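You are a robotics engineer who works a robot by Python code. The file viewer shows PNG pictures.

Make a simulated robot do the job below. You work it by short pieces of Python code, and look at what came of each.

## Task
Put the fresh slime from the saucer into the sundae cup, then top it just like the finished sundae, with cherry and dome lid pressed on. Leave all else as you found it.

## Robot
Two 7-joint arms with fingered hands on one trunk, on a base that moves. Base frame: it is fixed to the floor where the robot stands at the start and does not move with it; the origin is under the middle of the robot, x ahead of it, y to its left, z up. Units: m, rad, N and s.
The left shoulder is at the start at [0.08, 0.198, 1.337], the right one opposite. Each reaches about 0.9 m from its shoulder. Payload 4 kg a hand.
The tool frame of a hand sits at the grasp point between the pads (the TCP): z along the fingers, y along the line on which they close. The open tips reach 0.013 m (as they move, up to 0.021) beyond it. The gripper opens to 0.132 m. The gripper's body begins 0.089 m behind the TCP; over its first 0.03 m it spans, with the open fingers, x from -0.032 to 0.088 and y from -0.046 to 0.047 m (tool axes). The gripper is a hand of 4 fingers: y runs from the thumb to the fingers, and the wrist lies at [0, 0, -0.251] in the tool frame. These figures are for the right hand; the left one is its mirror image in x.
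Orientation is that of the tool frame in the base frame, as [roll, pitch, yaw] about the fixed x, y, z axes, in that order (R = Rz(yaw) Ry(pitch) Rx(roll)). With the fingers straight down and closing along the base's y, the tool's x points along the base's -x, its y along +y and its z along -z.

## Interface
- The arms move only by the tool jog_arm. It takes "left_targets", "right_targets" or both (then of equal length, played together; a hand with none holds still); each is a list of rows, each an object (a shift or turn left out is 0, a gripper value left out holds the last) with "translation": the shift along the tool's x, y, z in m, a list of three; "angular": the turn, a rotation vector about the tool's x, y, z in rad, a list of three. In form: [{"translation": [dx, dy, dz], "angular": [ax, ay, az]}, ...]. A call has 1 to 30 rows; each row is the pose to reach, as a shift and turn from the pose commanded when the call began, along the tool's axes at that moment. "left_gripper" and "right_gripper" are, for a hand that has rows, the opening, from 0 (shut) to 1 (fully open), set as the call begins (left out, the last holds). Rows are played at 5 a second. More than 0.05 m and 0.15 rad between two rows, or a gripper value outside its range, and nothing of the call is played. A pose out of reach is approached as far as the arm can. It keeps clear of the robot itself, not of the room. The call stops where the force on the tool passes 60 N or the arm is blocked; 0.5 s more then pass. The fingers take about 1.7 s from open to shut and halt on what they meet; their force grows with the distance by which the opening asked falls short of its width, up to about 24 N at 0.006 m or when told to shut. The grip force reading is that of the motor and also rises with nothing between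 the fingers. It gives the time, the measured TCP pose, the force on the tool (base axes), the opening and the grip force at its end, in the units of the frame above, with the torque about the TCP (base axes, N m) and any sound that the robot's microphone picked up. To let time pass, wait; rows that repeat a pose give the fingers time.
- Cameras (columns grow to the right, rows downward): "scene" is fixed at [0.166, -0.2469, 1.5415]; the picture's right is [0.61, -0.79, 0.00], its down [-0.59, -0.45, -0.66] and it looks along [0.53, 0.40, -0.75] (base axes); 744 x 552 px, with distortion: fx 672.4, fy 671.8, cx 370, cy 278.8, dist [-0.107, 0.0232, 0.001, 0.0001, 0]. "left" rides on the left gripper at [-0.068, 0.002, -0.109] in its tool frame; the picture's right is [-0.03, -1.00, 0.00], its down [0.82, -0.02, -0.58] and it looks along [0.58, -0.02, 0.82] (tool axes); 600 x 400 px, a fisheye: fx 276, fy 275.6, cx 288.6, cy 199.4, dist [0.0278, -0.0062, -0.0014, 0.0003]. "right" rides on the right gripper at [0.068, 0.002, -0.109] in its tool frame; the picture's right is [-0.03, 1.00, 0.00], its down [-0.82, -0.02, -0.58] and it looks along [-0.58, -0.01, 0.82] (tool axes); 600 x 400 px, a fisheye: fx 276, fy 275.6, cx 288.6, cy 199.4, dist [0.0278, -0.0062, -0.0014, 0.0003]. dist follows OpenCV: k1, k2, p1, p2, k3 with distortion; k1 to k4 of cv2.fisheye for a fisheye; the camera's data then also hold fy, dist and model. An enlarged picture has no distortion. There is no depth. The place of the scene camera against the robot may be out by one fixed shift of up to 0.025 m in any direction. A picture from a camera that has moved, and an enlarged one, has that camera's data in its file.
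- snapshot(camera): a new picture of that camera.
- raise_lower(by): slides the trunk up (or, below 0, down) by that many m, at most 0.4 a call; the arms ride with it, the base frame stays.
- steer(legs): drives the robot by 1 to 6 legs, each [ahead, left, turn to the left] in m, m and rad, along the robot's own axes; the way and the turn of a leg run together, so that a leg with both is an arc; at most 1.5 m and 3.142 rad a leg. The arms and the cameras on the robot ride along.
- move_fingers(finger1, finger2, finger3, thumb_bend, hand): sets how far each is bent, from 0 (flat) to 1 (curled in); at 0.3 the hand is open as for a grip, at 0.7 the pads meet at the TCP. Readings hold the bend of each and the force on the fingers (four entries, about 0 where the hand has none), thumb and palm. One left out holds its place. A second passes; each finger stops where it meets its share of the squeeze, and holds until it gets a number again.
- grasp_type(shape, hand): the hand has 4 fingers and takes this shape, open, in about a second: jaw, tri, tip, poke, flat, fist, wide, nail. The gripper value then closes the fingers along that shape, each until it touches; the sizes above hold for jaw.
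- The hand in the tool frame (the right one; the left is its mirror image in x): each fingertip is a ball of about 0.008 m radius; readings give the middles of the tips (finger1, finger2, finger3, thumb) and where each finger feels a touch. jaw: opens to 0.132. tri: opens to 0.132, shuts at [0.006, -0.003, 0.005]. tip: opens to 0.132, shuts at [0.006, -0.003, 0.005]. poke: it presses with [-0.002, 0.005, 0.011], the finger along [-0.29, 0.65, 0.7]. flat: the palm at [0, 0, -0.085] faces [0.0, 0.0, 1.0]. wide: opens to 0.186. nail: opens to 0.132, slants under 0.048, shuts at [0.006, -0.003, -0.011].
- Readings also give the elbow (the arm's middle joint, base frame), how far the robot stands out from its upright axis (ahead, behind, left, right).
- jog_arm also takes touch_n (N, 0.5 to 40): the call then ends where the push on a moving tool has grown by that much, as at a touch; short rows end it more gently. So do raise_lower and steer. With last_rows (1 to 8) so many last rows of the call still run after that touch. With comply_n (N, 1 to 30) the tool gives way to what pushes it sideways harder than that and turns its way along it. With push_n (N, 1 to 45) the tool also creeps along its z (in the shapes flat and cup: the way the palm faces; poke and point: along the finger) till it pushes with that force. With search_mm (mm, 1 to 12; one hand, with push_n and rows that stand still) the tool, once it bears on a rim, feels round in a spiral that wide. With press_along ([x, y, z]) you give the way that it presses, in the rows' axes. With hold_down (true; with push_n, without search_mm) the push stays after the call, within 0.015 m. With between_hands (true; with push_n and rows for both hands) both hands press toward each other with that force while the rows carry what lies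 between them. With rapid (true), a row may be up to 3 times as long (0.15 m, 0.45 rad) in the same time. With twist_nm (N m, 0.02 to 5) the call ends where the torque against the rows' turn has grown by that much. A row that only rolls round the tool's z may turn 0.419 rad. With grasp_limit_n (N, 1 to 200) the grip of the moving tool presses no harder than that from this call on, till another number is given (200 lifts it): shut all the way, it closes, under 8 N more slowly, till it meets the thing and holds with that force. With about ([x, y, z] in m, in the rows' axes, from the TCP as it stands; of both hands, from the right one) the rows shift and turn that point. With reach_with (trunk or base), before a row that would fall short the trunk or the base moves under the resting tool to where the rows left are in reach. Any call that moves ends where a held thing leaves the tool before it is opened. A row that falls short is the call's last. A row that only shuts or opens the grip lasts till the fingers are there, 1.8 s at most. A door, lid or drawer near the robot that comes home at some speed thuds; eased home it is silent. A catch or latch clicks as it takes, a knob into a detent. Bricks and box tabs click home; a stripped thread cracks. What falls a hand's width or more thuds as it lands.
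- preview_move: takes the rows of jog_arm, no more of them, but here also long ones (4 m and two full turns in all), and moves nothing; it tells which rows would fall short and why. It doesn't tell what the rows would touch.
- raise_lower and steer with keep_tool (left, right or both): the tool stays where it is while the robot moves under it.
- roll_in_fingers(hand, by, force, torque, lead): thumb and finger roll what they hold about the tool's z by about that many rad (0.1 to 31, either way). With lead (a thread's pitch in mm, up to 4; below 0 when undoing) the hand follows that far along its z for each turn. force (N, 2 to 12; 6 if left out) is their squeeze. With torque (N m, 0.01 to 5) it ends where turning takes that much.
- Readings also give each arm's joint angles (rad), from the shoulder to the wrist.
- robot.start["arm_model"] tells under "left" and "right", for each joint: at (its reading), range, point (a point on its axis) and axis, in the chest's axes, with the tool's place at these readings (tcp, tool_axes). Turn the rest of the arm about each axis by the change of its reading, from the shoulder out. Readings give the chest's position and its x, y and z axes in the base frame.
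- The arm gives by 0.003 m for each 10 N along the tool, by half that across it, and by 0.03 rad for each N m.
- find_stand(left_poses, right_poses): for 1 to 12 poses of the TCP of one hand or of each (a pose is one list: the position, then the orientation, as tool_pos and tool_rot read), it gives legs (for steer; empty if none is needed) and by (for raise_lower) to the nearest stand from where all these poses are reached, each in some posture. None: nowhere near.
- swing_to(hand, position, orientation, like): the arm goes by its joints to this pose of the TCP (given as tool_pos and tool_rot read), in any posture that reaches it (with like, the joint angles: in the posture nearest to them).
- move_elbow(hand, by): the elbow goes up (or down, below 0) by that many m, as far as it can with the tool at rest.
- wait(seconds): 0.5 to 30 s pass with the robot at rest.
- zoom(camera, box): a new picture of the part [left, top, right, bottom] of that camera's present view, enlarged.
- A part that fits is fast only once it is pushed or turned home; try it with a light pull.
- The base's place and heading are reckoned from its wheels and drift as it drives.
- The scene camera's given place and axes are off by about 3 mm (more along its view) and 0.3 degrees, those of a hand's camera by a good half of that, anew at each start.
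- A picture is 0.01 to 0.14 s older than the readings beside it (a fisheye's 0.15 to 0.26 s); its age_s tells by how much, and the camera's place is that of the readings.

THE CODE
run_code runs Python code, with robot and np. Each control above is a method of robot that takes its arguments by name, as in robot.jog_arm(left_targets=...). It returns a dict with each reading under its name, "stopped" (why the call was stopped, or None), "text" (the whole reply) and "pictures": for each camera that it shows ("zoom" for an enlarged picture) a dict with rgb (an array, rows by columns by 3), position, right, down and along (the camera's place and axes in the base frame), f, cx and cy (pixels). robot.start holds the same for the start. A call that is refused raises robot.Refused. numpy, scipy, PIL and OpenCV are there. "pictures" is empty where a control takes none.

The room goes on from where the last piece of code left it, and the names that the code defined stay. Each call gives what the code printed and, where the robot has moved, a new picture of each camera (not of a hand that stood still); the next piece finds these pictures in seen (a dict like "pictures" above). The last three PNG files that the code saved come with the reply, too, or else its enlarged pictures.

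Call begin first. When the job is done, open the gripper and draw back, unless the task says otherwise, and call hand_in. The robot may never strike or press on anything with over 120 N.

Request:
begin()

```text
The code runs in /workdir/runs/start0.
clock: 0.0
left_tool_pos: [0.3484, 0.366, 0.9335]
left_tool_rot: [3.138, -0.001, 3.139]
left_wrist_force: [0.1, -0.3, -0.1]
left_ft_torque: [-0.01, 0.01, 0.0]
left_gripper_width: 0.1318
left_grip_force: 0.0
left_shape: jaw
left_bend: [0.3, 0.3, 0.3, 0.3]
left_finger forces: [0.0, 0.1, 0.1, 0.0, 0.0, 0.0]
left_fingertips: [[-0.0182, 0.0738, 0.0051], [0.0184, 0.0733, 0.0054], [0.0176, -0.0745, 0.0051], [-0.0173, -0.0744, 0.0049]]
left_joint angles: [0.564, -0.705, 1.346, 1.342, 1.075, -2.615, 2.082]
left_elbow: [0.0992, 0.2074, 1.0934]
right_tool_pos: [0.3869, -0.0318, 0.9261]
right_tool_rot: [-3.141, -0.001, 3.141]
right_wrist_force: [0.1, 0.6, -0.6]
right_ft_torque: [0.03, 0.02, 0.05]
right_gripper_width: 0.1319
right_grip_force: 0.0
right_shape: jaw
right_bend: [0.3, 0.3, 0.3, 0.3]
right_finger forces: [0.0, 0.0, 0.0, 0.0, 0.0, 0.1]
right_fingertips: [[0.0179, 0.0737, 0.0051], [-0.017, 0.0739, 0.0049], [-0.0168, -0.0741, 0.0055], [0.0177, -0.0743, 0.0054]]
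right_joint angles: [-0.494, -0.428, 1.068, 1.405, 1.902, 2.801, 0.824]
right_elbow: [0.1315, -0.1685, 1.0701]
trunk travel left (down, up): [-0.746, 0.094]
robot x, y, heading: [-0.0002, -0.0004, 0.002]
stands out: [0.448, 0.275, 0.45, 0.307]
chest position: [0.0021, 0.0009, 1.3364]
chest axes: [[1.0, 0.0, -0.0012], [0.0, 1.0, -0.0006], [0.0012, 0.0006, 1.0]]
at 0 s; pictures: scene, right, left
```

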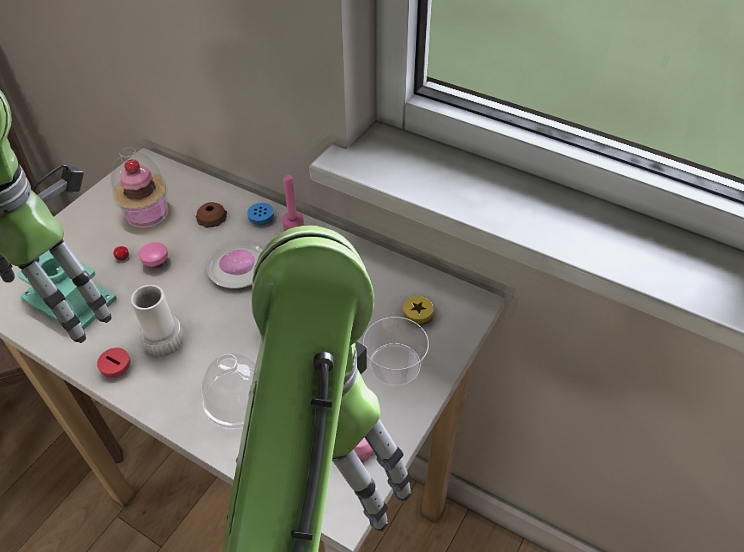

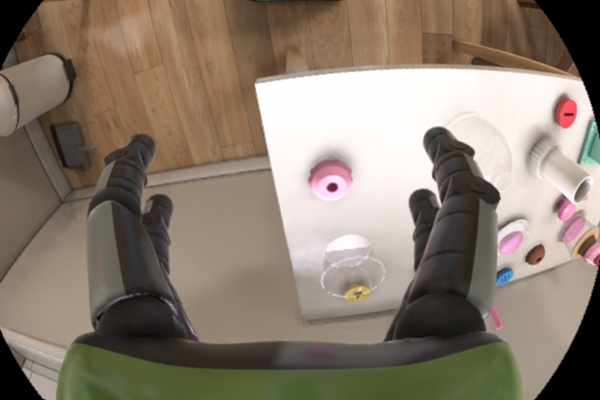

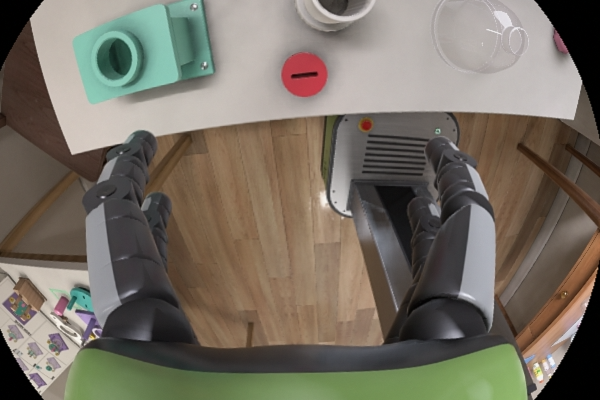

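```python
from PIL import Image
import os
print(os.getcwd())
print(robot.start.keys())
def save(p,name):
    Image.fromarray(np.asarray(p['rgb']).astype(np.uint8)).save(name)
r=robot.zoom(camera='scene',box=[90,130,214,240]); save(r['pictures']['zoom'],'z1.png'); print({k:v for k,v in r['pictures']['zoom'].items() if k!='rgb'}, r['pictures']['zoom']['rgb'].shape)
r=robot.zoom(camera='scene',box=[90,160,330,340]); save(r['pictures']['zoom'],'z2.png')
r=robot.zoom(camera='scene',box=[190,260,490,480]); save(r['pictures']['zoom'],'z3.png')
print(robot.start['arm_model'])
print({c:{k:v for k,v in p.items() if k!='rgb'} for c,p in robot.start['pictures'].items()})
```

```text
/workdir/runs/start0
dict_keys(['stopped', 'text', 'clock', 'left_tool_pos', 'left_tool_rot', 'left_wrist_force', 'left_ft_torque', 'left_gripper_width', 'left_grip_force', 'left_shape', 'left_bend', 'left_finger forces', 'left_fingertips', 'left_joint angles', 'left_elbow', 'right_tool_pos', 'right_tool_rot', 'right_wrist_force', 'right_ft_torque', 'right_gripper_width', 'right_grip_force', 'right_shape', 'right_bend', 'right_finger forces', 'right_fingertips', 'right_joint angles', 'right_elbow', 'trunk travel left (down, up)', 'robot x, y, heading', 'stands out', 'chest position', 'chest axes', 'pictures', 'arm_model'])
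{'position': array([ 0.166 , -0.2469,  1.5415]), 'right': array([ 0.6079, -0.794 ,  0.    ]), 'down': array([-0.5933, -0.4543, -0.6645]), 'along': array([ 0.5276,  0.404 , -0.7473]), 'f': 3261.5, 'cx': 1448.8, 'cy': 741.1, 'age_s': 0.07} (552, 744, 3)
{'left': {'at': [0.56357, -0.70581, 1.34495, 1.34268, 1.07425, -2.61433, 2.08165], 'range': [[-1.8675, 1.8675], [-1.15192, 2.16421], [-0.45379, 1.65806], [0.03491, 2.56563], [-2.86234, 2.86234], [-2.86234, 2.86234], [-3.00197, 3.00197]], 'point': [[0.0783, 0.1967, 0.1004], [0.0784, 0.1967, 0.0003], [-0.0135, 0.1386, -0.1276], [0.0958, 0.2076, -0.2407], [0.1836, 0.2631, -0.2346], [0.3443, 0.3647, -0.1514], [0.3444, 0.3649, -0.2214]], 'axis': [[-0.0012, -0.0006, 1.0], [0.5341, -0.8454, 0.0001], [0.5341, -0.8454, 0.0001], [0.5341, -0.8454, 0.0001], [-0.7745, -0.4894, -0.4009], [-0.4251, -0.7564, 0.4971], [-0.0021, -0.0029, 1.0]], 'slides': [False, False, False, False, False, False, False], 'tcp': [0.3448, 0.3654, -0.4028], 'tool_axes': [[-1.0, 0.0009, -0.0021], [0.0009, 1.0, 0.0029], [0.0021, 0.0029, -1.0]]}, 'right': {'at': [-0.49323, -0.42708, 1.06849, 1.40447, 1.90154, 2.80195, 0.82397], 'range': [[-1.8675, 1.8675], [-1.15192, 2.16421], [-0.45379, 1.65806], [0.03491, 2.56563], [-2.86234, 2.86234], [-2.86234, 2.86234], [-3.00197, 3.00197]], 'point': [[0.0783, -0.1984, 0.1002], [0.0784, -0.1983, 0.0001], [0.0173, -0.2312, -0.1528], [0.1314, -0.1699, -0.2657], [0.2224, -0.121, -0.2529], [0.3848, -0.0337, -0.1577], [0.3849, -0.0336, -0.2277]], 'axis': [[0.0012, 0.0006, -1.0], [0.4734, -0.8808, 0.0], [0.4734, -0.8808, 0.0], [0.4734, -0.8808, 0.0], [0.7827, 0.4207, 0.4587], [0.5892, 0.636, -0.4984], [0.0016, 0.0014, -1.0]], 'slides': [False, False, False, False, False, False, False], 'tcp': [0.3852, -0.0333, -0.4091], 'tool_axes':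 [[-1.0, 0.0003, -0.0016], [0.0003, 1.0, 0.0014], [0.0016, 0.0014, -1.0]]}}
{'scene': {'position': array([ 0.166 , -0.2469,  1.5415]), 'right': array([ 0.6079, -0.794 ,  0.    ]), 'down': array([-0.5933, -0.4543, -0.6645]), 'along': array([ 0.5276,  0.404 , -0.7473]), 'f': 672.4, 'cx': 370.0, 'cy': 278.8, 'fy': 671.8, 'dist': array([-1.07e-01,  2.32e-02,  1.00e-03,  1.00e-04,  0.00e+00]), 'model': 'radial', 'age_s': 0.07}, 'right': {'position': array([ 0.3202, -0.0303,  1.0352]), 'right': array([ 2.680e-02,  9.997e-01, -8.000e-04]), 'down': array([ 0.8163, -0.0214,  0.5773]), 'along': array([ 0.577 , -0.0161, -0.8166]), 'f': 276.0, 'cx': 288.6, 'cy': 199.4, 'fy': 275.6, 'dist': array([ 0.0278, -0.0062, -0.0014,  0.0003]), 'model': 'fisheye', 'age_s': 0.183}, 'left': {'position': array([0.4164, 0.3677, 1.0416]), 'right': array([ 0.0245, -0.9997, -0.0026]), 'down': array([-0.8156, -0.0215,  0.5782]), 'along': array([-0.5781, -0.0121, -0.8159]), 'f': 276.0, 'cx': 288.6, 'cy': 199.4, 'fy': 275.6, 'dist': array([ 0.0278, -0.0062, -0.0014,  0.0003]), 'model': 'fisheye', 'age_s': 0.201}}
at 0 s; pictures: z1.png, z2.png, z3.png
```

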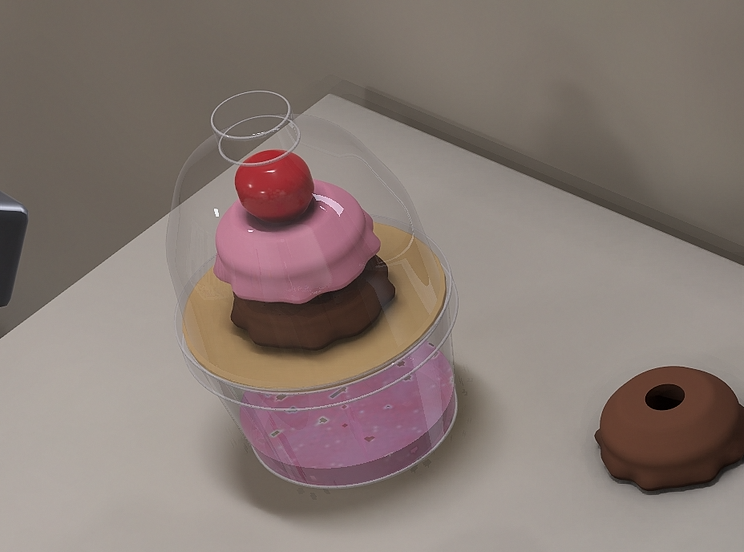

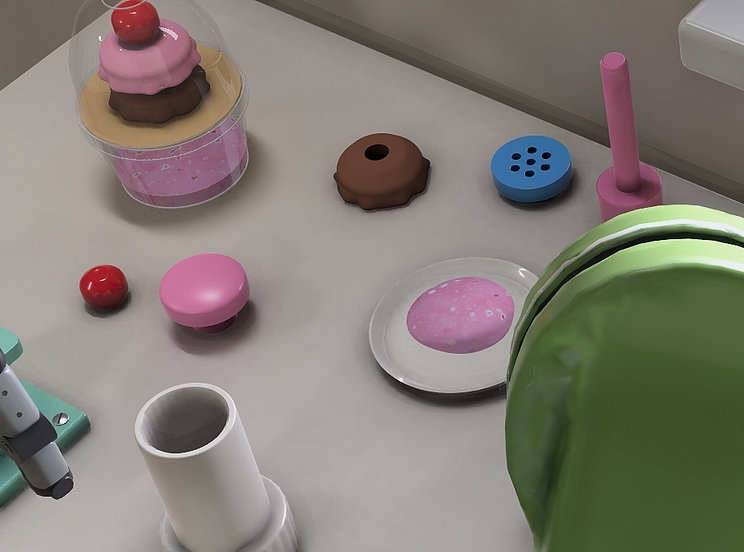

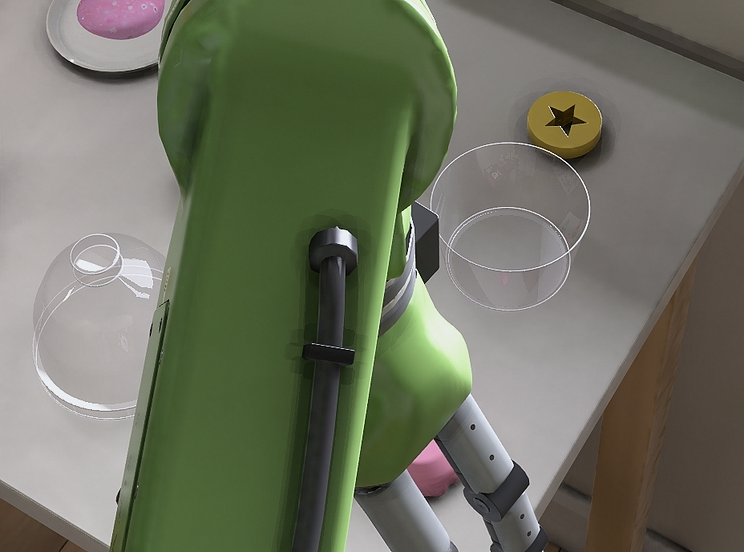

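```python
import cv2, time
from scipy.spatial.transform import Rotation as Rot
np.set_printoptions(precision=4,suppress=True)
def ray(p,u,v):
    fx=p['f']; fy=p.get('fy',fx)
    K=np.array([[fx,0,p['cx']],[0,fy,p['cy']],[0,0,1.]])
    pt=np.array([[[u,v]]],float)
    m=p.get('model')
    if m=='fisheye':
        n=cv2.fisheye.undistortPoints(pt,K,np.array(p['dist'],float))[0,0]
    elif m=='radial':
        n=cv2.undistortPoints(pt,K,np.array(p['dist'],float))[0,0]
    else:
        n=np.array([(u-p['cx'])/fx,(v-p['cy'])/fy])
    d=n[0]*np.array(p['right'])+n[1]*np.array(p['down'])+np.array(p['along'])
    return np.array(p['position'],float),d/np.linalg.norm(d)
def onz(p,u,v,z):
    o,d=ray(p,u,v); return o+d*(z-o[2])/d[2]
def proj(p,X):
    X=np.atleast_2d(np.array(X,float))-np.array(p['position'])
    C=np.stack([X@np.array(p['right']),X@np.array(p['down']),X@np.array(p['along'])],1)
    fx=p['f']; fy=p.get('fy',fx)
    K=np.array([[fx,0,p['cx']],[0,fy,p['cy']],[0,0,1.]])
    m=p.get('model')
    if m=='fisheye':
        r=np.hypot(C[:,0],C[:,1]); th=np.arctan2(r,C[:,2]); k=p['dist']
        td=th*(1+k[0]*th**2+k[1]*th**4+k[2]*th**6+k[3]*th**8)
        s=td/np.maximum(r,1e-9)
        return np.stack([fx*C[:,0]*s+p['cx'],fy*C[:,1]*s+p['cy']],1)
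    elif m=='radial':
        return cv2.projectPoints(C.reshape(-1,1,3),np.zeros(3),np.zeros(3),K,np.array(p['dist'],float))[0].reshape(-1,2)
    return np.stack([fx*C[:,0]/C[:,2]+p['cx'],fy*C[:,1]/C[:,2]+p['cy']],1)
def tri(*obs):
    A=np.zeros((3,3));b=np.zeros(3);rs=[]
    for p,u,v in obs:
        o,d=ray(p,u,v);M=np.eye(3)-np.outer(d,d);A+=M;b+=M@o;rs.append((o,M))
    X=np.linalg.solve(A,b)
    return X,[round(float(np.linalg.norm(M@(X-o))),4) for o,M in rs]
P0=robot.start['pictures']
print('red die',tri((P0['scene'],113,359),(P0['left'],304,74),(P0['right'],568,113)))
print('star',tri((P0['scene'],419,306),(P0['right'],358,294)))
print('corner near right',tri((P0['scene'],357,549),(P0['right'],256,82)))
print('corner far right',tri((P0['scene'],504,296),(P0['right'],302,319)))
print('dome top',tri((P0['scene'],228,361),(P0['left'],516,40)))
```

```text
red die (array([0.3705, 0.3554, 0.7745]), [0.0059, 0.0034, 0.0034])
star (array([0.7161, 0.0804, 0.7633]), [0.0019, 0.0019])
corner near right (array([ 0.3755, -0.0654,  0.7524]), [0.002, 0.002])
corner far right (array([ 0.8166, -0.0119,  0.7527]), [0.006, 0.006])
dome top (array([0.4395, 0.1863, 0.8466]), [0.0007, 0.0007])
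at 0 s; pictures: none, as the robot has not moved
```

```python
last=dict(robot.start)
def upd(r):
    global last
    for k,v in r.items():
        if k not in('pictures',): last[k]=v
    return r
def pose(h):
    return np.array(last[h+'_tool_pos'],float), Rot.from_euler('xyz',last[h+'_tool_rot']).as_matrix()
def Rdown(yaw_deg=0):
    # tool z down; at yaw 0 tool y = base y
    return Rot.from_euler('z',yaw_deg,degrees=True).as_matrix()@np.diag([-1.,1,-1])
def mkrows(h,way,step=0.03,astep=0.12):
    p0,R0=pose(h); rows=[]; pc,Rc=p0,R0
    for p,R in way:
        p=pc if p is None else np.array(p,float); R=Rc if R is None else R
        rv=Rot.from_matrix(Rc.T@R).as_rotvec()
        n=int(max(1,np.ceil(np.linalg.norm(p-pc)/step-1e-6),np.ceil(np.linalg.norm(rv)/astep-1e-6)))
        for i in range(1,n+1):
            pi=pc+(p-pc)*i/n; Ri=Rc@Rot.from_rotvec(rv*i/n).as_matrix()
            rows.append({'translation':(R0.T@(pi-p0)).tolist(),'angular':Rot.from_matrix(R0.T@Ri).as_rotvec().tolist()})
        pc,Rc=p,R
    return rows
def st(h):
    print(h,'t',last.get('clock'),'pos',last[h+'_tool_pos'],'rot',last[h+'_tool_rot'],'F',last[h+'_wrist_force'],'T',last[h+'_ft_torque'],'w',last[h+'_gripper_width'],'gf',last[h+'_grip_force'],'ff',last[h+'_finger forces'],'stopped:',last.get('stopped'))
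def go(h,p=None,R=None,g=None,step=0.03,astep=0.12,way=None,hold=0,quiet=False,**kw):
    rows=mkrows(h,way if way is not None else [(p,R)],step,astep)
    rows+= [rows[-1]]*hold
    assert len(rows)<=30,len(rows)
    a={h+'_targets':rows}
    if g is not None: a[h+'_gripper']=g
    r=upd(robot.jog_arm(**a,**kw))
    if not quiet: st(h)
    return r
def prev(h,p=None,R=None,way=None):
    rows=mkrows(h,way if way is not None else [(p,R)],0.05,0.15)
    r=robot.preview_move(**{h+'_targets':rows}); print(r['text'] if isinstance(r,dict) else r)
prev('right',[0.36,-0.36,1.0],Rdown(0))
r=go('right',[0.36,-0.36,1.0],Rdown(0))
print(r['text'])
```

```text
right hand would fall short: row 5, 6, 7 (row 5: the arm would meet the robot's body; short by 0.038 m and 0.0 rad; the last pose is in reach with the trunk moved by 0.05 m; with reach_with the robot looks for a place from which the rows are in reach)
right fingertips at the last pose, as now bent (base frame): [[0.341, -0.287, 0.995], [0.377, -0.287, 0.995], [0.377, -0.435, 0.995], [0.341, -0.435, 0.995]]
right t 2.7 pos [0.3704, -0.2299, 0.9703] rot [-3.141, -0.003, 3.141] F [1.0, 1.1, 0.3] T [0.0, -0.02, 0.0] w 0.1319 gf 0.1 ff [0.1, 0.0, 0.1, 0.0, 0.0, 0.1] stopped: None
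clock: 2.7
left_tool_pos: [0.3485, 0.3657, 0.9339]
left_tool_rot: [3.138, -0.003, 3.139]
left_wrist_force: [-0.3, -0.1, -0.2]
left_ft_torque: [-0.01, 0.0, -0.01]
left_gripper_width: 0.1318
left_grip_force: 0.0
left_shape: jaw
left_bend: [0.3, 0.3, 0.3, 0.3]
left_finger forces: [0.0, 0.0, 0.0, 0.0, 0.0, 0.1]
left_fingertips: [[-0.0182, 0.0738, 0.0051], [0.0184, 0.0733, 0.0054], [0.0176, -0.0745, 0.0051], [-0.0173, -0.0744, 0.0049]]
left_joint angles: [0.562, -0.637, 1.203, 1.412, 1.068, -2.608, 2.075]
left_elbow: [0.0966, 0.2096, 1.0956]
right_tool_pos: [0.3704, -0.2299, 0.9703]
right_tool_rot: [-3.141, -0.003, 3.141]
right_wrist_force: [1.0, 1.1, 0.3]
right_ft_torque: [0.0, -0.02, 0.0]
right_gripper_width: 0.1319
right_grip_force: 0.1
right_shape: jaw
right_bend: [0.3, 0.3, 0.3, 0.3]
right_finger forces: [0.1, 0.0, 0.1, 0.0, 0.0, 0.1]
right_fingertips: [[0.0179, 0.0737, 0.0051], [-0.017, 0.0739, 0.0049], [-0.0168, -0.0741, 0.0055], [0.0177, -0.0743, 0.0054]]
right_joint angles: [0.112, -0.838, 1.44, 1.408, 1.997, 2.695, 0.314]
right_elbow: [0.0807, -0.1981, 1.1239]
right hand out of reach, approached as far as the arm can: row 8 (row 8: the arm would meet the robot's body; short by 0.025 m and 0.0 rad)
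right joints allow a turn about the tool's z of: [2.793, -0.349]
trunk travel left (down, up): [-0.746, 0.094]
robot x, y, heading: [-0.0002, -0.0004, 0.002]
stands out: [0.442, 0.275, 0.45, 0.313]
chest position: [0.0003, -0.0005, 1.3538]
chest axes: [[1.0, 0.0, -0.001], [0.0, 1.0, -0.0003], [0.001, 0.0003, 1.0]]
at 3 s; pictures: scene, right
```

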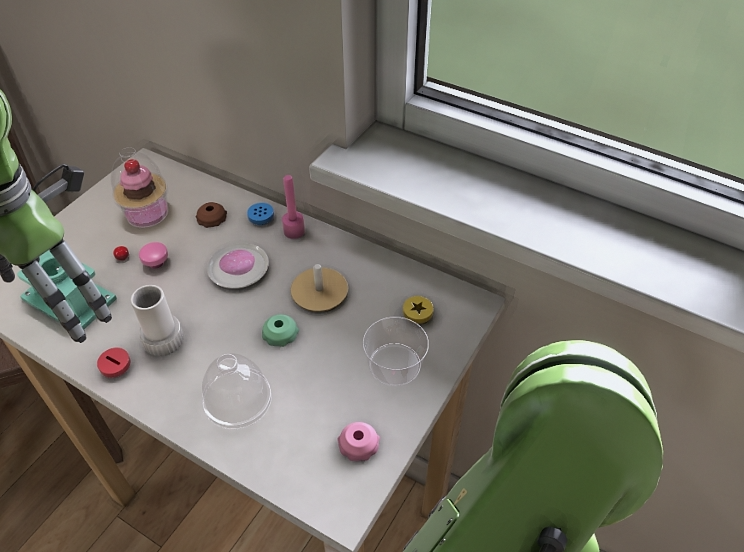

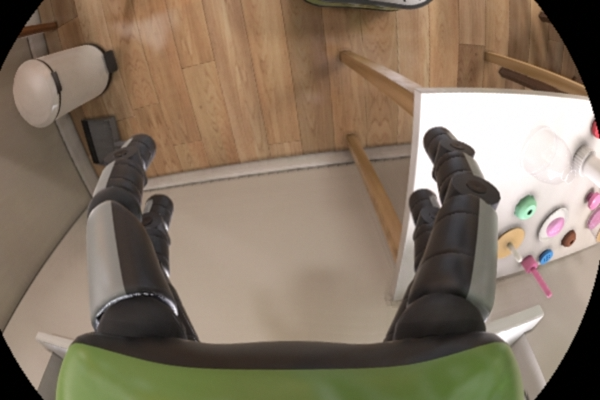

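```python
S0=seen['scene']; save(S0,'scene0.png')
Z={}
def zoom(cam,box,name):
    r=robot.zoom(camera=cam,box=list(box)); p=r['pictures']['zoom']; save(p,name+'.png'); Z[name]=p; return p
zoom('scene',[250,255,374,355],'disc0')
zoom('scene',[335,290,459,390],'cup0')
zoom('scene',[180,220,304,312],'slime0')
print({k:v for k,v in S0.items() if k!='rgb'})
```

```text
{'position': array([ 0.166 , -0.2469,  1.5415]), 'right': array([ 0.6079, -0.794 ,  0.    ]), 'down': array([-0.5933, -0.4543, -0.6645]), 'along': array([ 0.5276,  0.404 , -0.7473]), 'f': 672.4, 'cx': 370.0, 'cy': 278.8, 'fy': 671.8, 'dist': array([-0.107 ,  0.0232,  0.001 ,  0.0001,  0.    ]), 'model': 'radial', 'age_s': 0.09}
at 3 s; pictures: disc0.png, cup0.png, slime0.png
```

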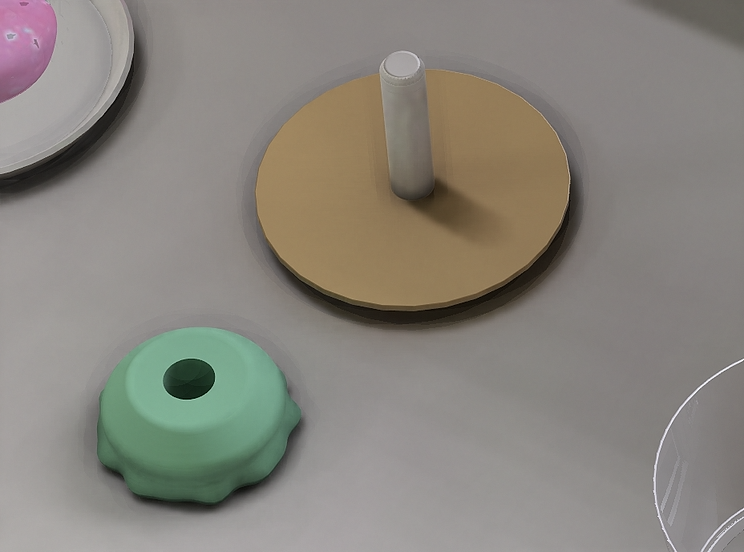

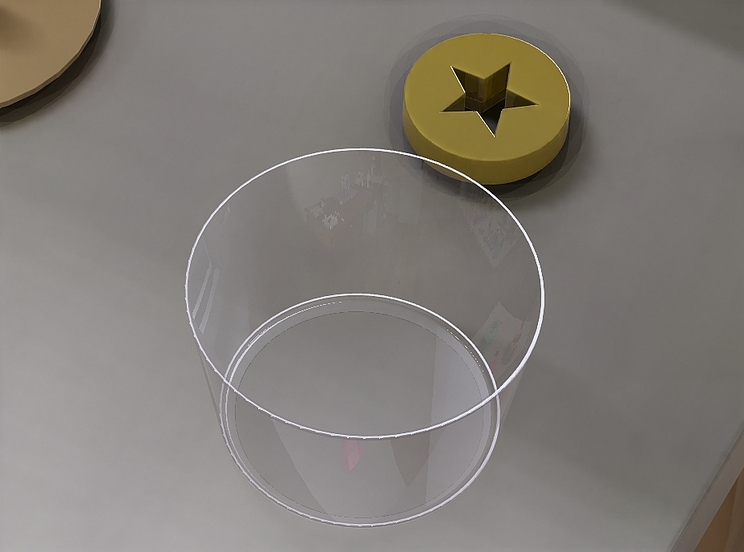

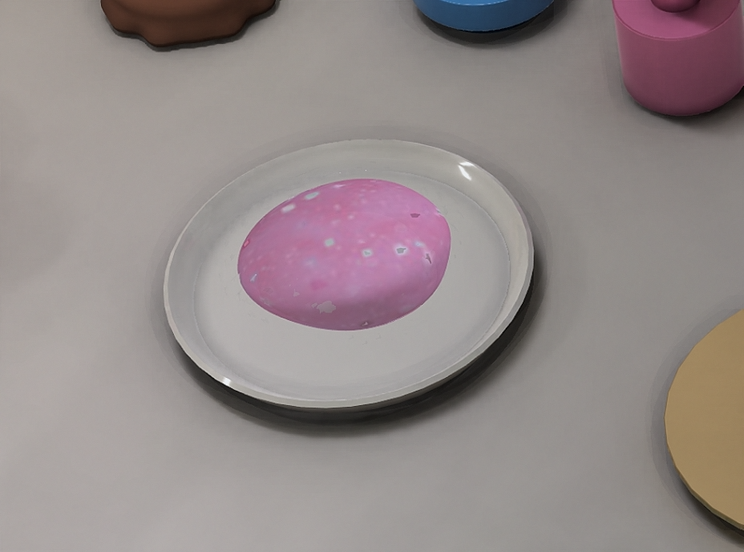

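```python
zoom('scene',[175,345,299,437],'dome0')
zoom('scene',[300,400,424,492],'pink0')
zoom('scene',[85,205,209,297],'cherry0')
```

```text
at 3 s; pictures: dome0.png, pink0.png, cherry0.png
```

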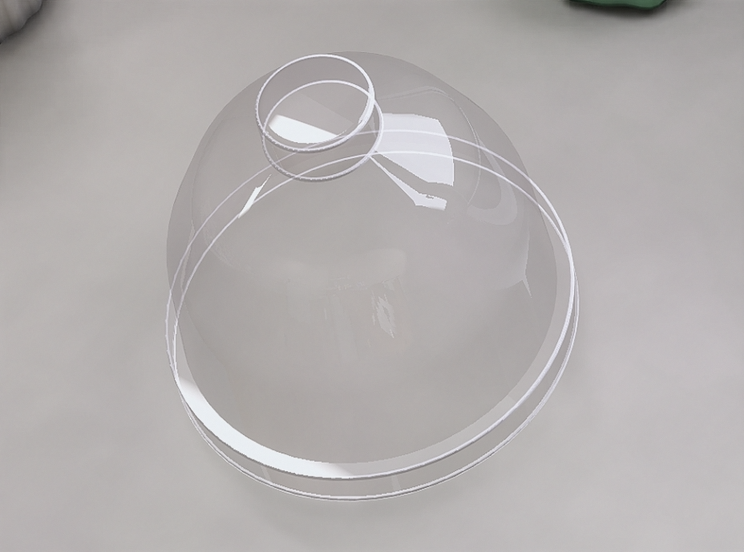

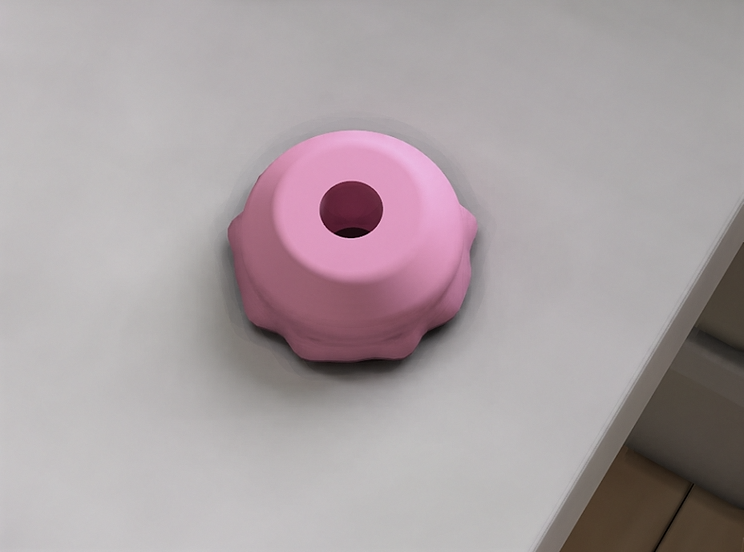

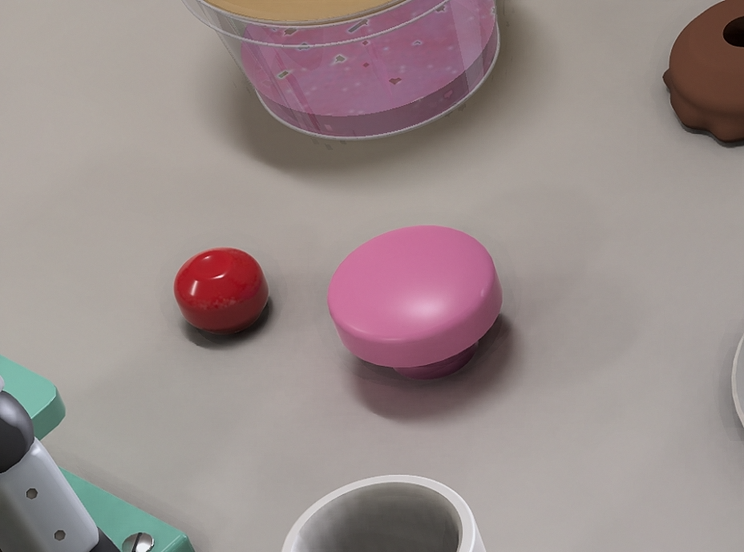

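```python
from scipy.optimize import least_squares
TZ=0.752
def circ(p,pts,z):
    P=np.array([onz(p,u,v,z)[:2] for u,v in pts])
    f=lambda x:np.linalg.norm(P-x[:2],axis=1)-x[2]
    s=least_squares(f,[*P.mean(0),0.02]); return s.x,np.abs(s.fun).max()
p=Z['cup0']
top=[(187,297),(362,149),(543,297),(365,438),(230,205),(497,203),(230,386),(497,390)]
bot=[(221,410),(360,295),(499,410),(360,526)]
print('cup bot',circ(p,bot,TZ+0.003))
for z in(0.80,0.805,0.81,0.815): print(z,circ(p,top,z))
p=Z['disc0']
for z in (0.756,0.76,0.764):
    print('disc',z,circ(p,[(256,195),(570,180),(400,307),(440,70),(300,107),(520,265)],z), onz(p,412,186,z))
for z in (0.795,0.80,0.805):print(onz(p,402,64,z))
print('green',onz(p,189,379,TZ+0.02))
p=Z['dome0']
print('dome',circ(p,[(172,350),(577,320),(360,499),(400,152),(240,463),(510,437)],TZ))
for z in (0.83,0.84,0.85):print(circ(p,[(257,105),(375,98),(320,55),(312,151)],z))
p=Z['slime0']
print('saucer',circ(p,[(164,290),(534,255),(330,407),(372,139)],TZ+0.01))
print('slime',circ(p,[(237,265),(451,240),(340,330),(360,178)],TZ+0.01))
p=Z['pink0']
print('pink',circ(p,[(320,210),(383,210),(351,181),(351,238)],TZ+0.02),circ(p,[(228,235),(478,225),(305,360),(405,358),(248,318)],TZ+0.003))
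p=Z['cherry0']
print('cherry',circ(p,[(174,290),(269,288),(220,334),(220,248)],TZ+0.01))
print('knob',circ(p,[(328,295),(500,275),(400,335),(430,226)],TZ+0.025))
print('brown',onz(Z.get('z1',S0),210,208,TZ+0.02))
print('model',onz(S0,147,213,TZ),'barrel',onz(S0,163,343,TZ),'plunger',onz(S0,294,232,TZ),'sill',onz(S0,310,170,0.95))
```

```text
cup bot (array([0.6148, 0.0526, 0.0356]), np.float64(1.9333880735793174e-05))
0.8 (array([0.6182, 0.0551, 0.0438]), np.float64(0.0011105267967961019))
0.805 (array([0.6152, 0.0531, 0.0435]), np.float64(0.0011030384163345855))
0.81 (array([0.6121, 0.0511, 0.0432]), np.float64(0.0010955500357204204))
0.815 (array([0.6091, 0.049 , 0.0429]), np.float64(0.0010880616551868158))
disc 0.756 (array([0.6571, 0.2283, 0.044 ]), np.float64(0.0008091020226942136)) [0.6564 0.2276 0.756 ]
disc 0.76 (array([0.6546, 0.2258, 0.0438]), np.float64(0.0008049818341783407)) [0.6539 0.2252 0.76  ]
disc 0.764 (array([0.6521, 0.2234, 0.0436]), np.float64(0.0008008616456320408)) [0.6514 0.2228 0.764 ]
[0.6643 0.235  0.795 ]
[0.6609 0.2317 0.8   ]
[0.6576 0.2285 0.805 ]
green [0.5595 0.2211 0.772 ]
dome (array([0.4394, 0.1906, 0.0462]), np.float64(0.0007077154367042121))
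(array([0.4431, 0.1965, 0.0127]), np.float64(6.794942291569323e-05))
(array([0.4392, 0.1903, 0.0125]), np.float64(6.69944064396761e-05))
(array([0.4353, 0.1841, 0.0123]), np.float64(6.603938994812104e-05))
saucer (array([0.6125, 0.3593, 0.0489]), np.float64(0.000102021484322104))
slime (array([0.6158, 0.3647, 0.0282]), np.float64(0.0002709286974331912))
pink (array([0.4884, 0.0185, 0.0068]), np.float64(7.587845319057679e-06)) (array([0.4881, 0.0179, 0.0279]), np.float64(9.482135436649636e-06))
cherry (array([0.5138, 0.5308, 0.0151]), np.float64(0.002079774367300358))
knob (array([0.542 , 0.477 , 0.0219]), np.float64(0.0012752209392741694))
brown [0.6719 0.4839 0.772 ]
model [0.609  0.5828 0.752 ] barrel [0.4395 0.344  0.752 ] plunger [0.7294 0.3452 0.752 ] sill [0.6931 0.2611 0.95  ]
at 3 s; pictures: none, as the robot has not moved
```

```python
print('sill',tri((S0,310,168),(seen['right'],541,308)))
print('table far left',onz(S0,146,148,TZ), 'far right',onz(S0,504,296,TZ),'near',onz(S0,357,549,TZ),onz(S0,0,335,TZ))
def P6(p,yaw): return list(p)+Rot.from_matrix(Rdown(yaw)).as_euler('xyz').tolist()
pts=[(0.615,0.053,0.78),(0.615,0.053,0.95),(0.613,0.36,0.76),(0.655,0.226,0.78),(0.672,0.484,0.76),(0.672,0.484,0.9),(0.514,0.53,0.76),(0.44,0.19,0.82),(0.44,0.19,0.95),(0.488,0.018,0.76)]
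for yaw in (0,90,180,-90):
    r=robot.find_stand(left_poses=[P6(p,yaw) for p in pts]); print(yaw,r['text'] if isinstance(r,dict) else r)
```

```text
sill (array([0.7568, 0.3249, 0.8804]), [0.0021, 0.0021])
table far left [0.7293 0.7314 0.752 ] far right [ 0.8209 -0.0058  0.752 ] near [ 0.3776 -0.0656  0.752 ] [0.2942 0.5545 0.752 ]
0 legs: [[0.15, 0.225, 0.0], [0.0, 0.0, -0.524]]
by: 0.0
90 legs: [[0.15, 0.225, 0.0], [0.0, 0.0, -0.524]]
by: 0.0
180 legs: [[0.15, 0.225, 0.0], [0.0, 0.0, -0.524]]
by: 0.0
-90 legs: [[0.15, 0.225, 0.0], [0.0, 0.0, -0.524]]
by: 0.0
at 3 s; pictures: scene
```

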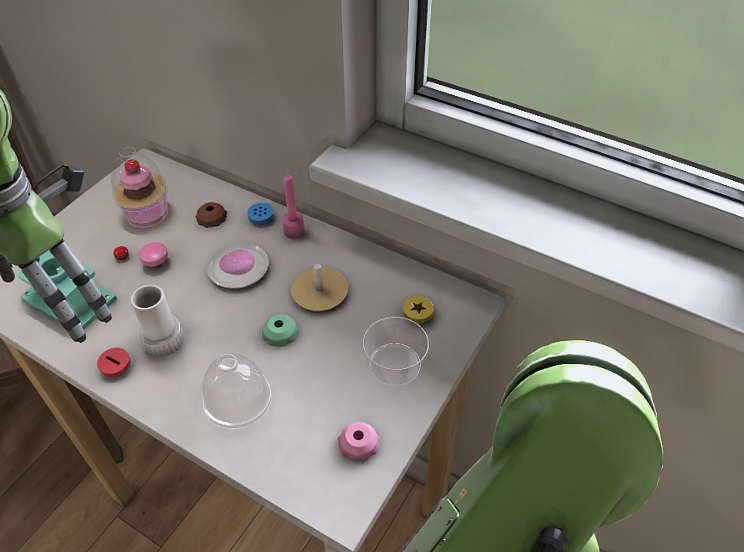

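```python
AM=robot.start['arm_model']
def fk(h,q,pts=False):
    m=AM[h]; T=np.eye(4); P=[]
    for i in range(7):
        a=np.array(m['axis'][i],float); a/=np.linalg.norm(a); p=np.array(m['point'][i],float)
        P.append(T[:3,:3]@p+T[:3,3])
        Ri=Rot.from_rotvec(a*(q[i]-m['at'][i])).as_matrix(); Ti=np.eye(4); Ti[:3,:3]=Ri; Ti[:3,3]=p-Ri@p
        T=T@Ti
    pos=T[:3,:3]@np.array(m['tcp'])+T[:3,3]; R=T[:3,:3]@np.array(m['tool_axes']).T
    return (pos,R,np.array(P)) if pts else (pos,R)
def ik(h,p,R,q0):
    rg=np.array(AM[h]['range']); q0=np.clip(q0,rg[:,0]+0.031,rg[:,1]-0.031)
    def f(q):
        pp,RR=fk(h,q); return np.r_[pp-p,0.2*Rot.from_matrix(R.T@RR).as_rotvec(),1e-4*(q-q0)]
    s=least_squares(f,q0,bounds=(rg[:,0]+0.03,rg[:,1]-0.03),max_nfev=60)
    return s.x,np.linalg.norm(s.fun[:6])
qL=np.array(last['left_joint angles'])
print(fk('left',qL)[0]+np.array(last['chest position']))
for dz in (-0.3,-0.35,-0.4,-0.45,-0.5,-0.55,-0.6):
    out=[]
    q=qL.copy()
    for rr in (0.25,0.3,0.35,0.4,0.45,0.5,0.55,0.6,0.65):
        q,e=ik('left',np.array([0.078+rr,0.197,dz]),Rdown(0),q); out.append(round(e,3))
    print(dz,out)
```

```text
[0.3456 0.3649 0.9336]
-0.3 [np.float64(0.027), np.float64(0.027), np.float64(0.023), np.float64(0.009), np.float64(0.0), np.float64(0.0), np.float64(0.0), np.float64(0.0), np.float64(0.003)]
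-0.35 [np.float64(0.0), np.float64(0.0), np.float64(0.0), np.float64(0.0), np.float64(0.0), np.float64(0.0), np.float64(0.0), np.float64(0.0), np.float64(0.006)]
-0.4 [np.float64(0.0), np.float64(0.0), np.float64(0.0), np.float64(0.0), np.float64(0.0), np.float64(0.0), np.float64(0.0), np.float64(0.0), np.float64(0.012)]
-0.45 [np.float64(0.0), np.float64(0.0), np.float64(0.0), np.float64(0.0), np.float64(0.0), np.float64(0.0), np.float64(0.0), np.float64(0.0), np.float64(0.021)]
-0.5 [np.float64(0.0), np.float64(0.0), np.float64(0.0), np.float64(0.0), np.float64(0.0), np.float64(0.0), np.float64(0.0), np.float64(0.002), np.float64(0.032)]
-0.55 [np.float64(0.0), np.float64(0.0), np.float64(0.0), np.float64(0.0), np.float64(0.0), np.float64(0.0), np.float64(0.0), np.float64(0.016), np.float64(0.046)]
-0.6 [np.float64(0.0), np.float64(0.0), np.float64(0.0), np.float64(0.0), np.float64(0.0), np.float64(0.0), np.float64(0.003), np.float64(0.033), np.float64(0.063)]
at 3 s; pictures: none, as the robot has not moved
```

```python
pr=robot.snapshot(camera='right')['pictures']['right']
print('near right leg foot',onz(pr,343,57,0),'far right',onz(pr,353,138,0),'near left',onz(pr,489,58,0))
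print('scene near-left leg foot',onz(S0,122,502,0), 'chair leg',onz(S0,117,461,0))
for z in(0.1,0.2,0.3):
    print(z,'base',onz(P0['left'],390,112,z),onz(P0['left'],330,120,z),onz(P0['left'],457,125,z),onz(P0['left'],330,205,z))
print('barrel top',[onz(S0,148,297,z) for z in (0.83,0.85,0.87)])
zoom('right',[250,0,550,200],'legs')
```

```text
near right leg foot [ 0.4107 -0.0257  0.    ] far right [0.7505 0.0346 0.    ] near left [0.3355 0.6387 0.    ]
scene near-left leg foot [0.317  0.6235 0.    ] chair leg [0.3797 0.719  0.    ]
0.1 base [ 0.1479 -0.0044  0.1   ] [0.1007 0.2146 0.1   ] [ 0.1294 -0.3059  0.1   ] [-0.2755  0.1763  0.1   ]
0.2 base [0.1764 0.0351 0.2   ] [0.1342 0.2309 0.2   ] [ 0.1599 -0.2344  0.2   ] [-0.202   0.1966  0.2   ]
0.3 base [0.205  0.0746 0.3   ] [0.1677 0.2471 0.3   ] [ 0.1904 -0.1629  0.3   ] [-0.1285  0.2169  0.3   ]
barrel top [array([0.4526, 0.3637, 0.83  ]), array([0.4445, 0.3465, 0.85  ]), array([0.4365, 0.3294, 0.87  ])]
at 3 s; pictures: legs.png
```

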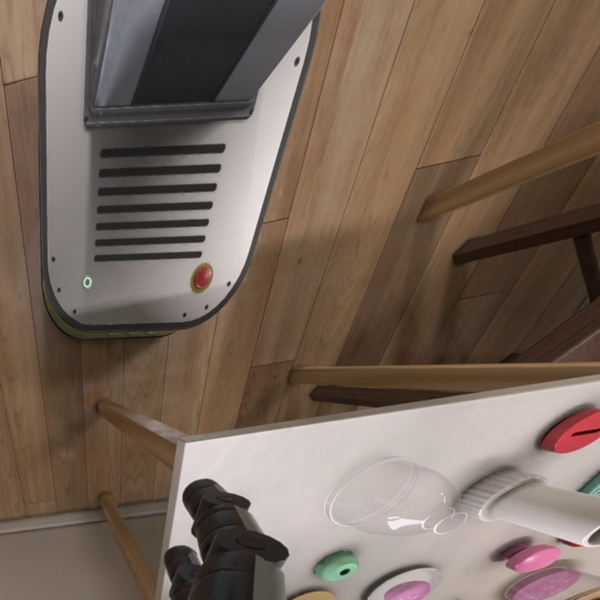

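```python
go('left',[0.36,0.366,0.98],Rdown(0))
r=upd(robot.steer(legs=[[0.09,0.06,0.0]])); print(r['text'])
```

```text
left t 4.2 pos [0.3553, 0.3667, 0.9804] rot [3.138, -0.003, 3.14] F [0.0, 0.1, 0.6] T [-0.01, 0.02, -0.02] w 0.1318 gf 0.0 ff [0.0, 0.1, 0.1, 0.0, 0.1, 0.0] stopped: None
clock: 6.0
left_tool_pos: [0.4483, 0.429, 0.9781]
left_tool_rot: [3.14, -0.003, -3.14]
left_wrist_force: [-0.4, -0.1, -0.5]
left_ft_torque: [-0.02, -0.01, 0.0]
left_gripper_width: 0.1318
left_grip_force: 0.1
left_shape: jaw
left_bend: [0.3, 0.3, 0.3, 0.3]
left_finger forces: [0.0, 0.0, 0.1, 0.0, 0.0, 0.1]
left_fingertips: [[-0.0182, 0.0738, 0.0051], [0.0184, 0.0733, 0.0054], [0.0176, -0.0745, 0.0051], [-0.0173, -0.0744, 0.0049]]
left_joint angles: [0.55, -0.7, 1.433, 1.281, 1.15, -2.704, 2.171]
left_elbow: [0.1974, 0.2738, 1.134]
right_tool_pos: [0.4656, -0.1649, 0.9682]
right_tool_rot: [-3.14, -0.005, -3.139]
right_wrist_force: [0.7, 1.0, -1.2]
right_ft_torque: [0.0, 0.02, -0.02]
right_gripper_width: 0.1319
right_grip_force: 0.0
right_shape: jaw
right_bend: [0.3, 0.3, 0.3, 0.3]
right_finger forces: [0.1, 0.1, 0.0, 0.1, 0.0, 0.1]
right_fingertips: [[0.0179, 0.0737, 0.0051], [-0.017, 0.0739, 0.0049], [-0.0168, -0.0741, 0.0055], [0.0177, -0.0743, 0.0054]]
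right_joint angles: [0.112, -0.82, 1.398, 1.424, 2.016, 2.674, 0.333]
right_elbow: [0.1711, -0.1337, 1.1304]
trunk travel left (down, up): [-0.772, 0.068]
robot x, y, heading: [0.0912, 0.0633, 0.004]
stands out: [0.453, 0.275, 0.451, 0.311]
chest position: [0.0958, 0.0634, 1.3617]
chest axes: [[1.0, 0.0034, -0.0035], [-0.0034, 1.0, -0.0018], [0.0035, 0.0018, 1.0]]
at 6 s; pictures: scene, right, left
```

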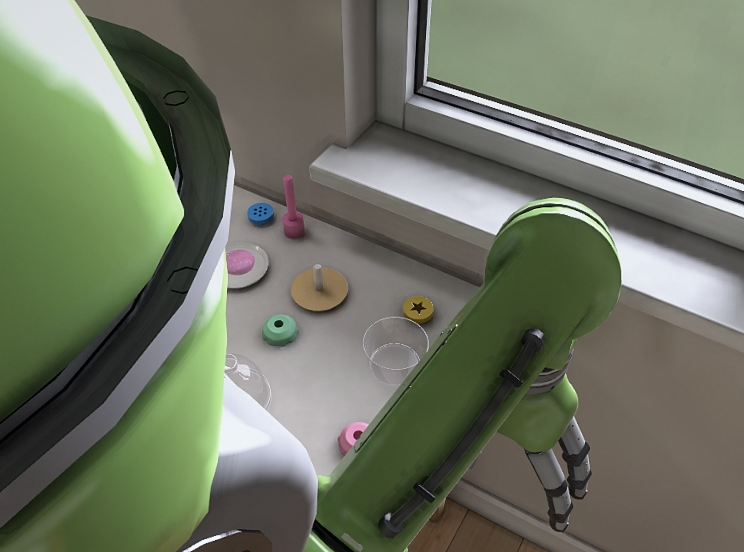

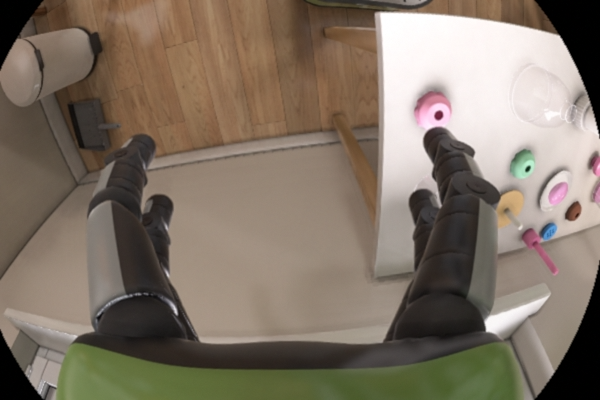

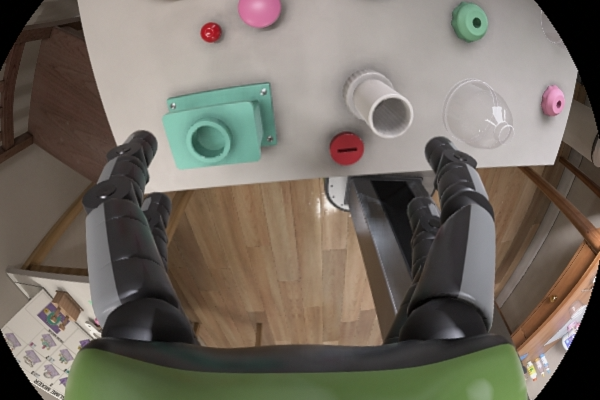

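```python
way=[([0.49,0.42,0.97],Rdown(-90)),([0.52,0.42,0.96],Rdown(-180))]
prev('left',way=way)
r=go('left',way=way,astep=0.14)
print(last['left_joint angles'],last['chest position'])
```

```text
left hand would fall short: row 22 (row 22: joint 3, 7 at its end (1 is at the shoulder); short by 0.001 m and 2.094 rad; another posture of the arm reaches the last pose; with reach_with the robot looks for a place from which the rows are in reach)
left fingertips at the last pose, as now bent (base frame): [[0.5, 0.346, 0.956], [0.536, 0.346, 0.956], [0.536, 0.494, 0.956], [0.5, 0.494, 0.956]]
left t 11.2 pos [0.5178, 0.419, 0.9612] rot [3.141, 0.003, -0.005] F [0.3, 0.2, -0.3] T [0.0, -0.02, -0.02] w 0.1318 gf 0.0 ff [0.0, 0.0, 0.0, 0.0, 0.0, 0.0] stopped: None
[0.433, -0.267, 1.011, 1.319, 1.314, -2.882, -0.696] [0.0937, 0.0612, 1.3625]
at 11 s; pictures: scene, left
```

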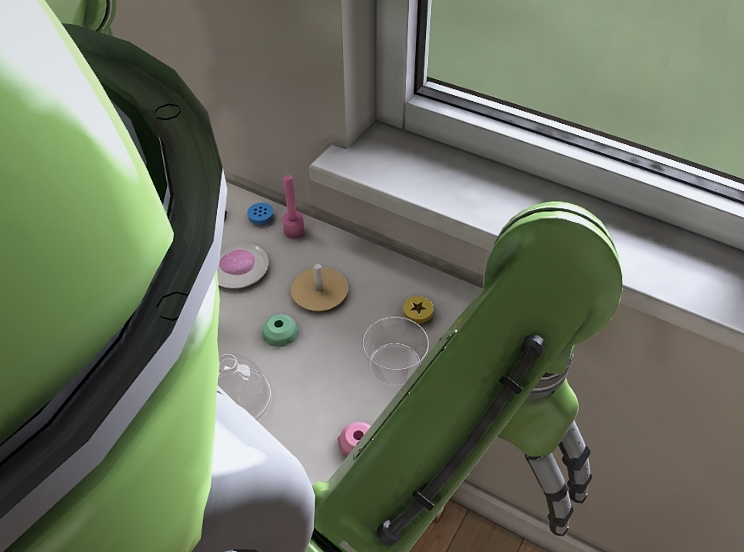

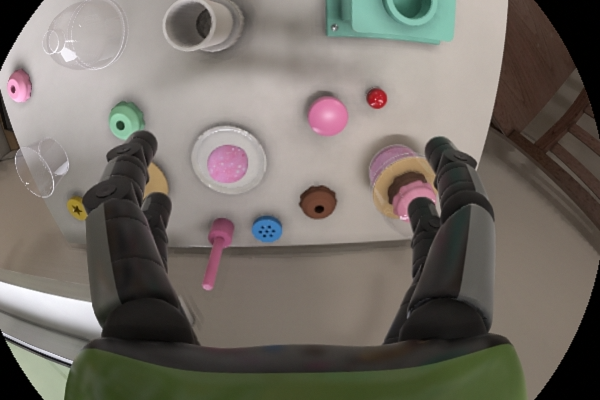

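```python
zoom('left',[180,110,280,210],'slimeA')
zoom('left',[280,165,355,240],'brownA')
zoom('left',[345,65,410,130],'cherryA')
print({k:v for k,v in Z['slimeA'].items() if k!='rgb'})
```

```text
{'position': array([0.4498, 0.4172, 1.0704]), 'right': array([-0.0205,  0.9998, -0.002 ]), 'down': array([0.8183, 0.0178, 0.5746]), 'along': array([ 0.5745,  0.0101, -0.8185]), 'f': 1511.3, 'cx': 646.6, 'cy': 536.3, 'age_s': 0.207}
at 11 s; pictures: slimeA.png, brownA.png, cherryA.png
```

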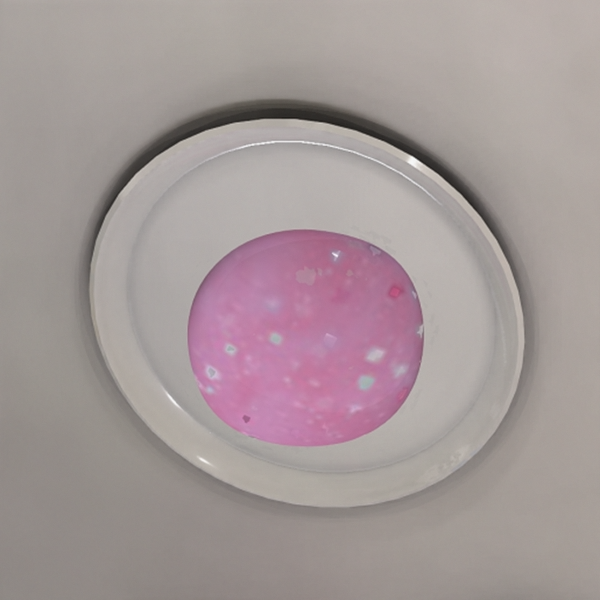

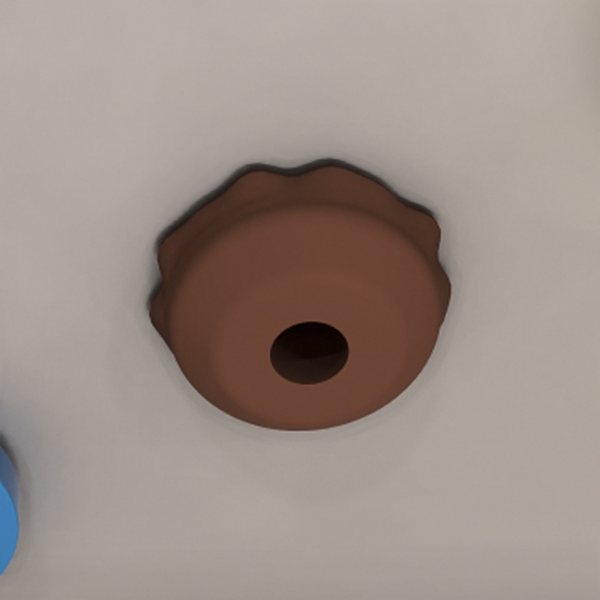

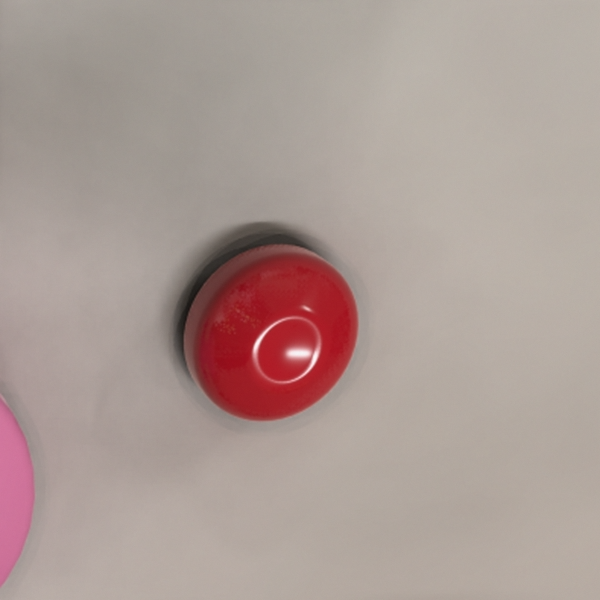

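```python
def zat(cam,X,half,name,pic=None):
    p=pic or robot.snapshot(camera=cam)['pictures'][cam]
    u,v=proj(p,X)[0]; H,W=p['rgb'].shape[:2]
    b=[int(round(max(0,u-half))),int(round(max(0,v-half))),int(round(min(W,u+half))),int(round(min(H,v+half)))]
    return zoom(cam,b,name)
r=go('left',[0.46,0.57,0.93],Rdown(-180))
pl=r['pictures']['left']
zat('left',[0.672,0.484,0.765],40,'brownB',pl)
zat('left',[0.514,0.531,0.76],35,'cherryB',pl)
zat('left',[0.609,0.583,0.82],75,'modelB',pl)
```

```text
left t 12.9 pos [0.4594, 0.5713, 0.9317] rot [3.139, -0.004, 0.008] F [-0.7, -0.4, -0.5] T [0.02, 0.03, -0.01] w 0.1318 gf 0.0 ff [0.1, 0.0, 0.1, 0.0, 0.0, 0.0] stopped: None
Traceback (most recent call last):
  File "code13", line 8, in <module>
    pl=r['pictures']['left']
       ~~~~~~~~~~~~~^^^^^^^^
KeyError: 'left'
at 13 s; pictures: scene, left
```

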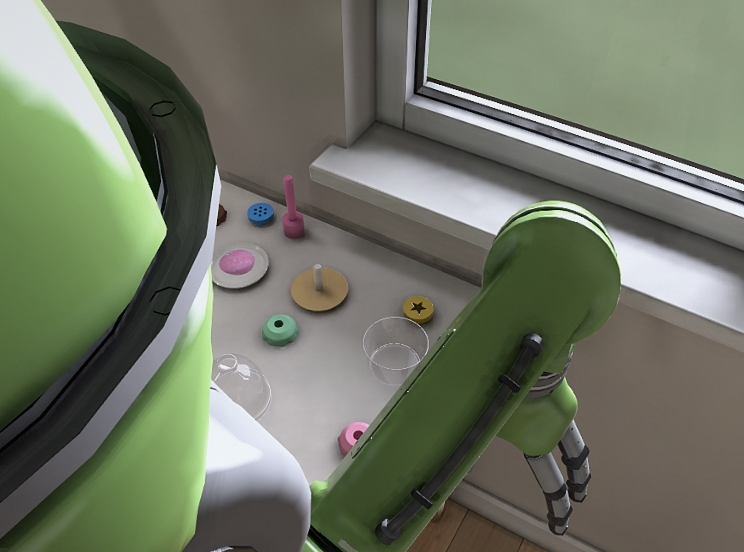

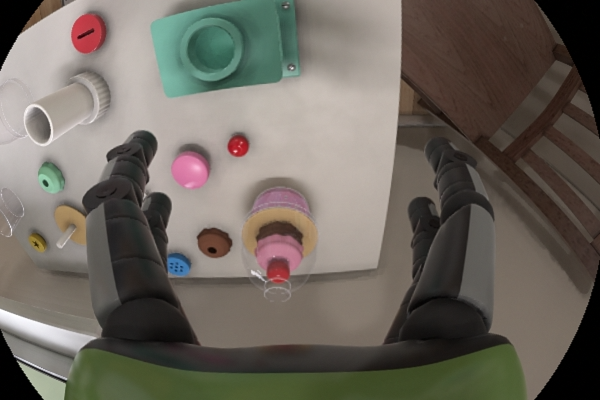

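```python
pl=seen['left']
zat('left',[0.672,0.484,0.765],40,'brownB',pl)
zat('left',[0.514,0.531,0.76],35,'cherryB',pl)
zat('left',[0.609,0.583,0.82],75,'modelB',pl);
```

```text
at 13 s; pictures: brownB.png, cherryB.png, modelB.png
```

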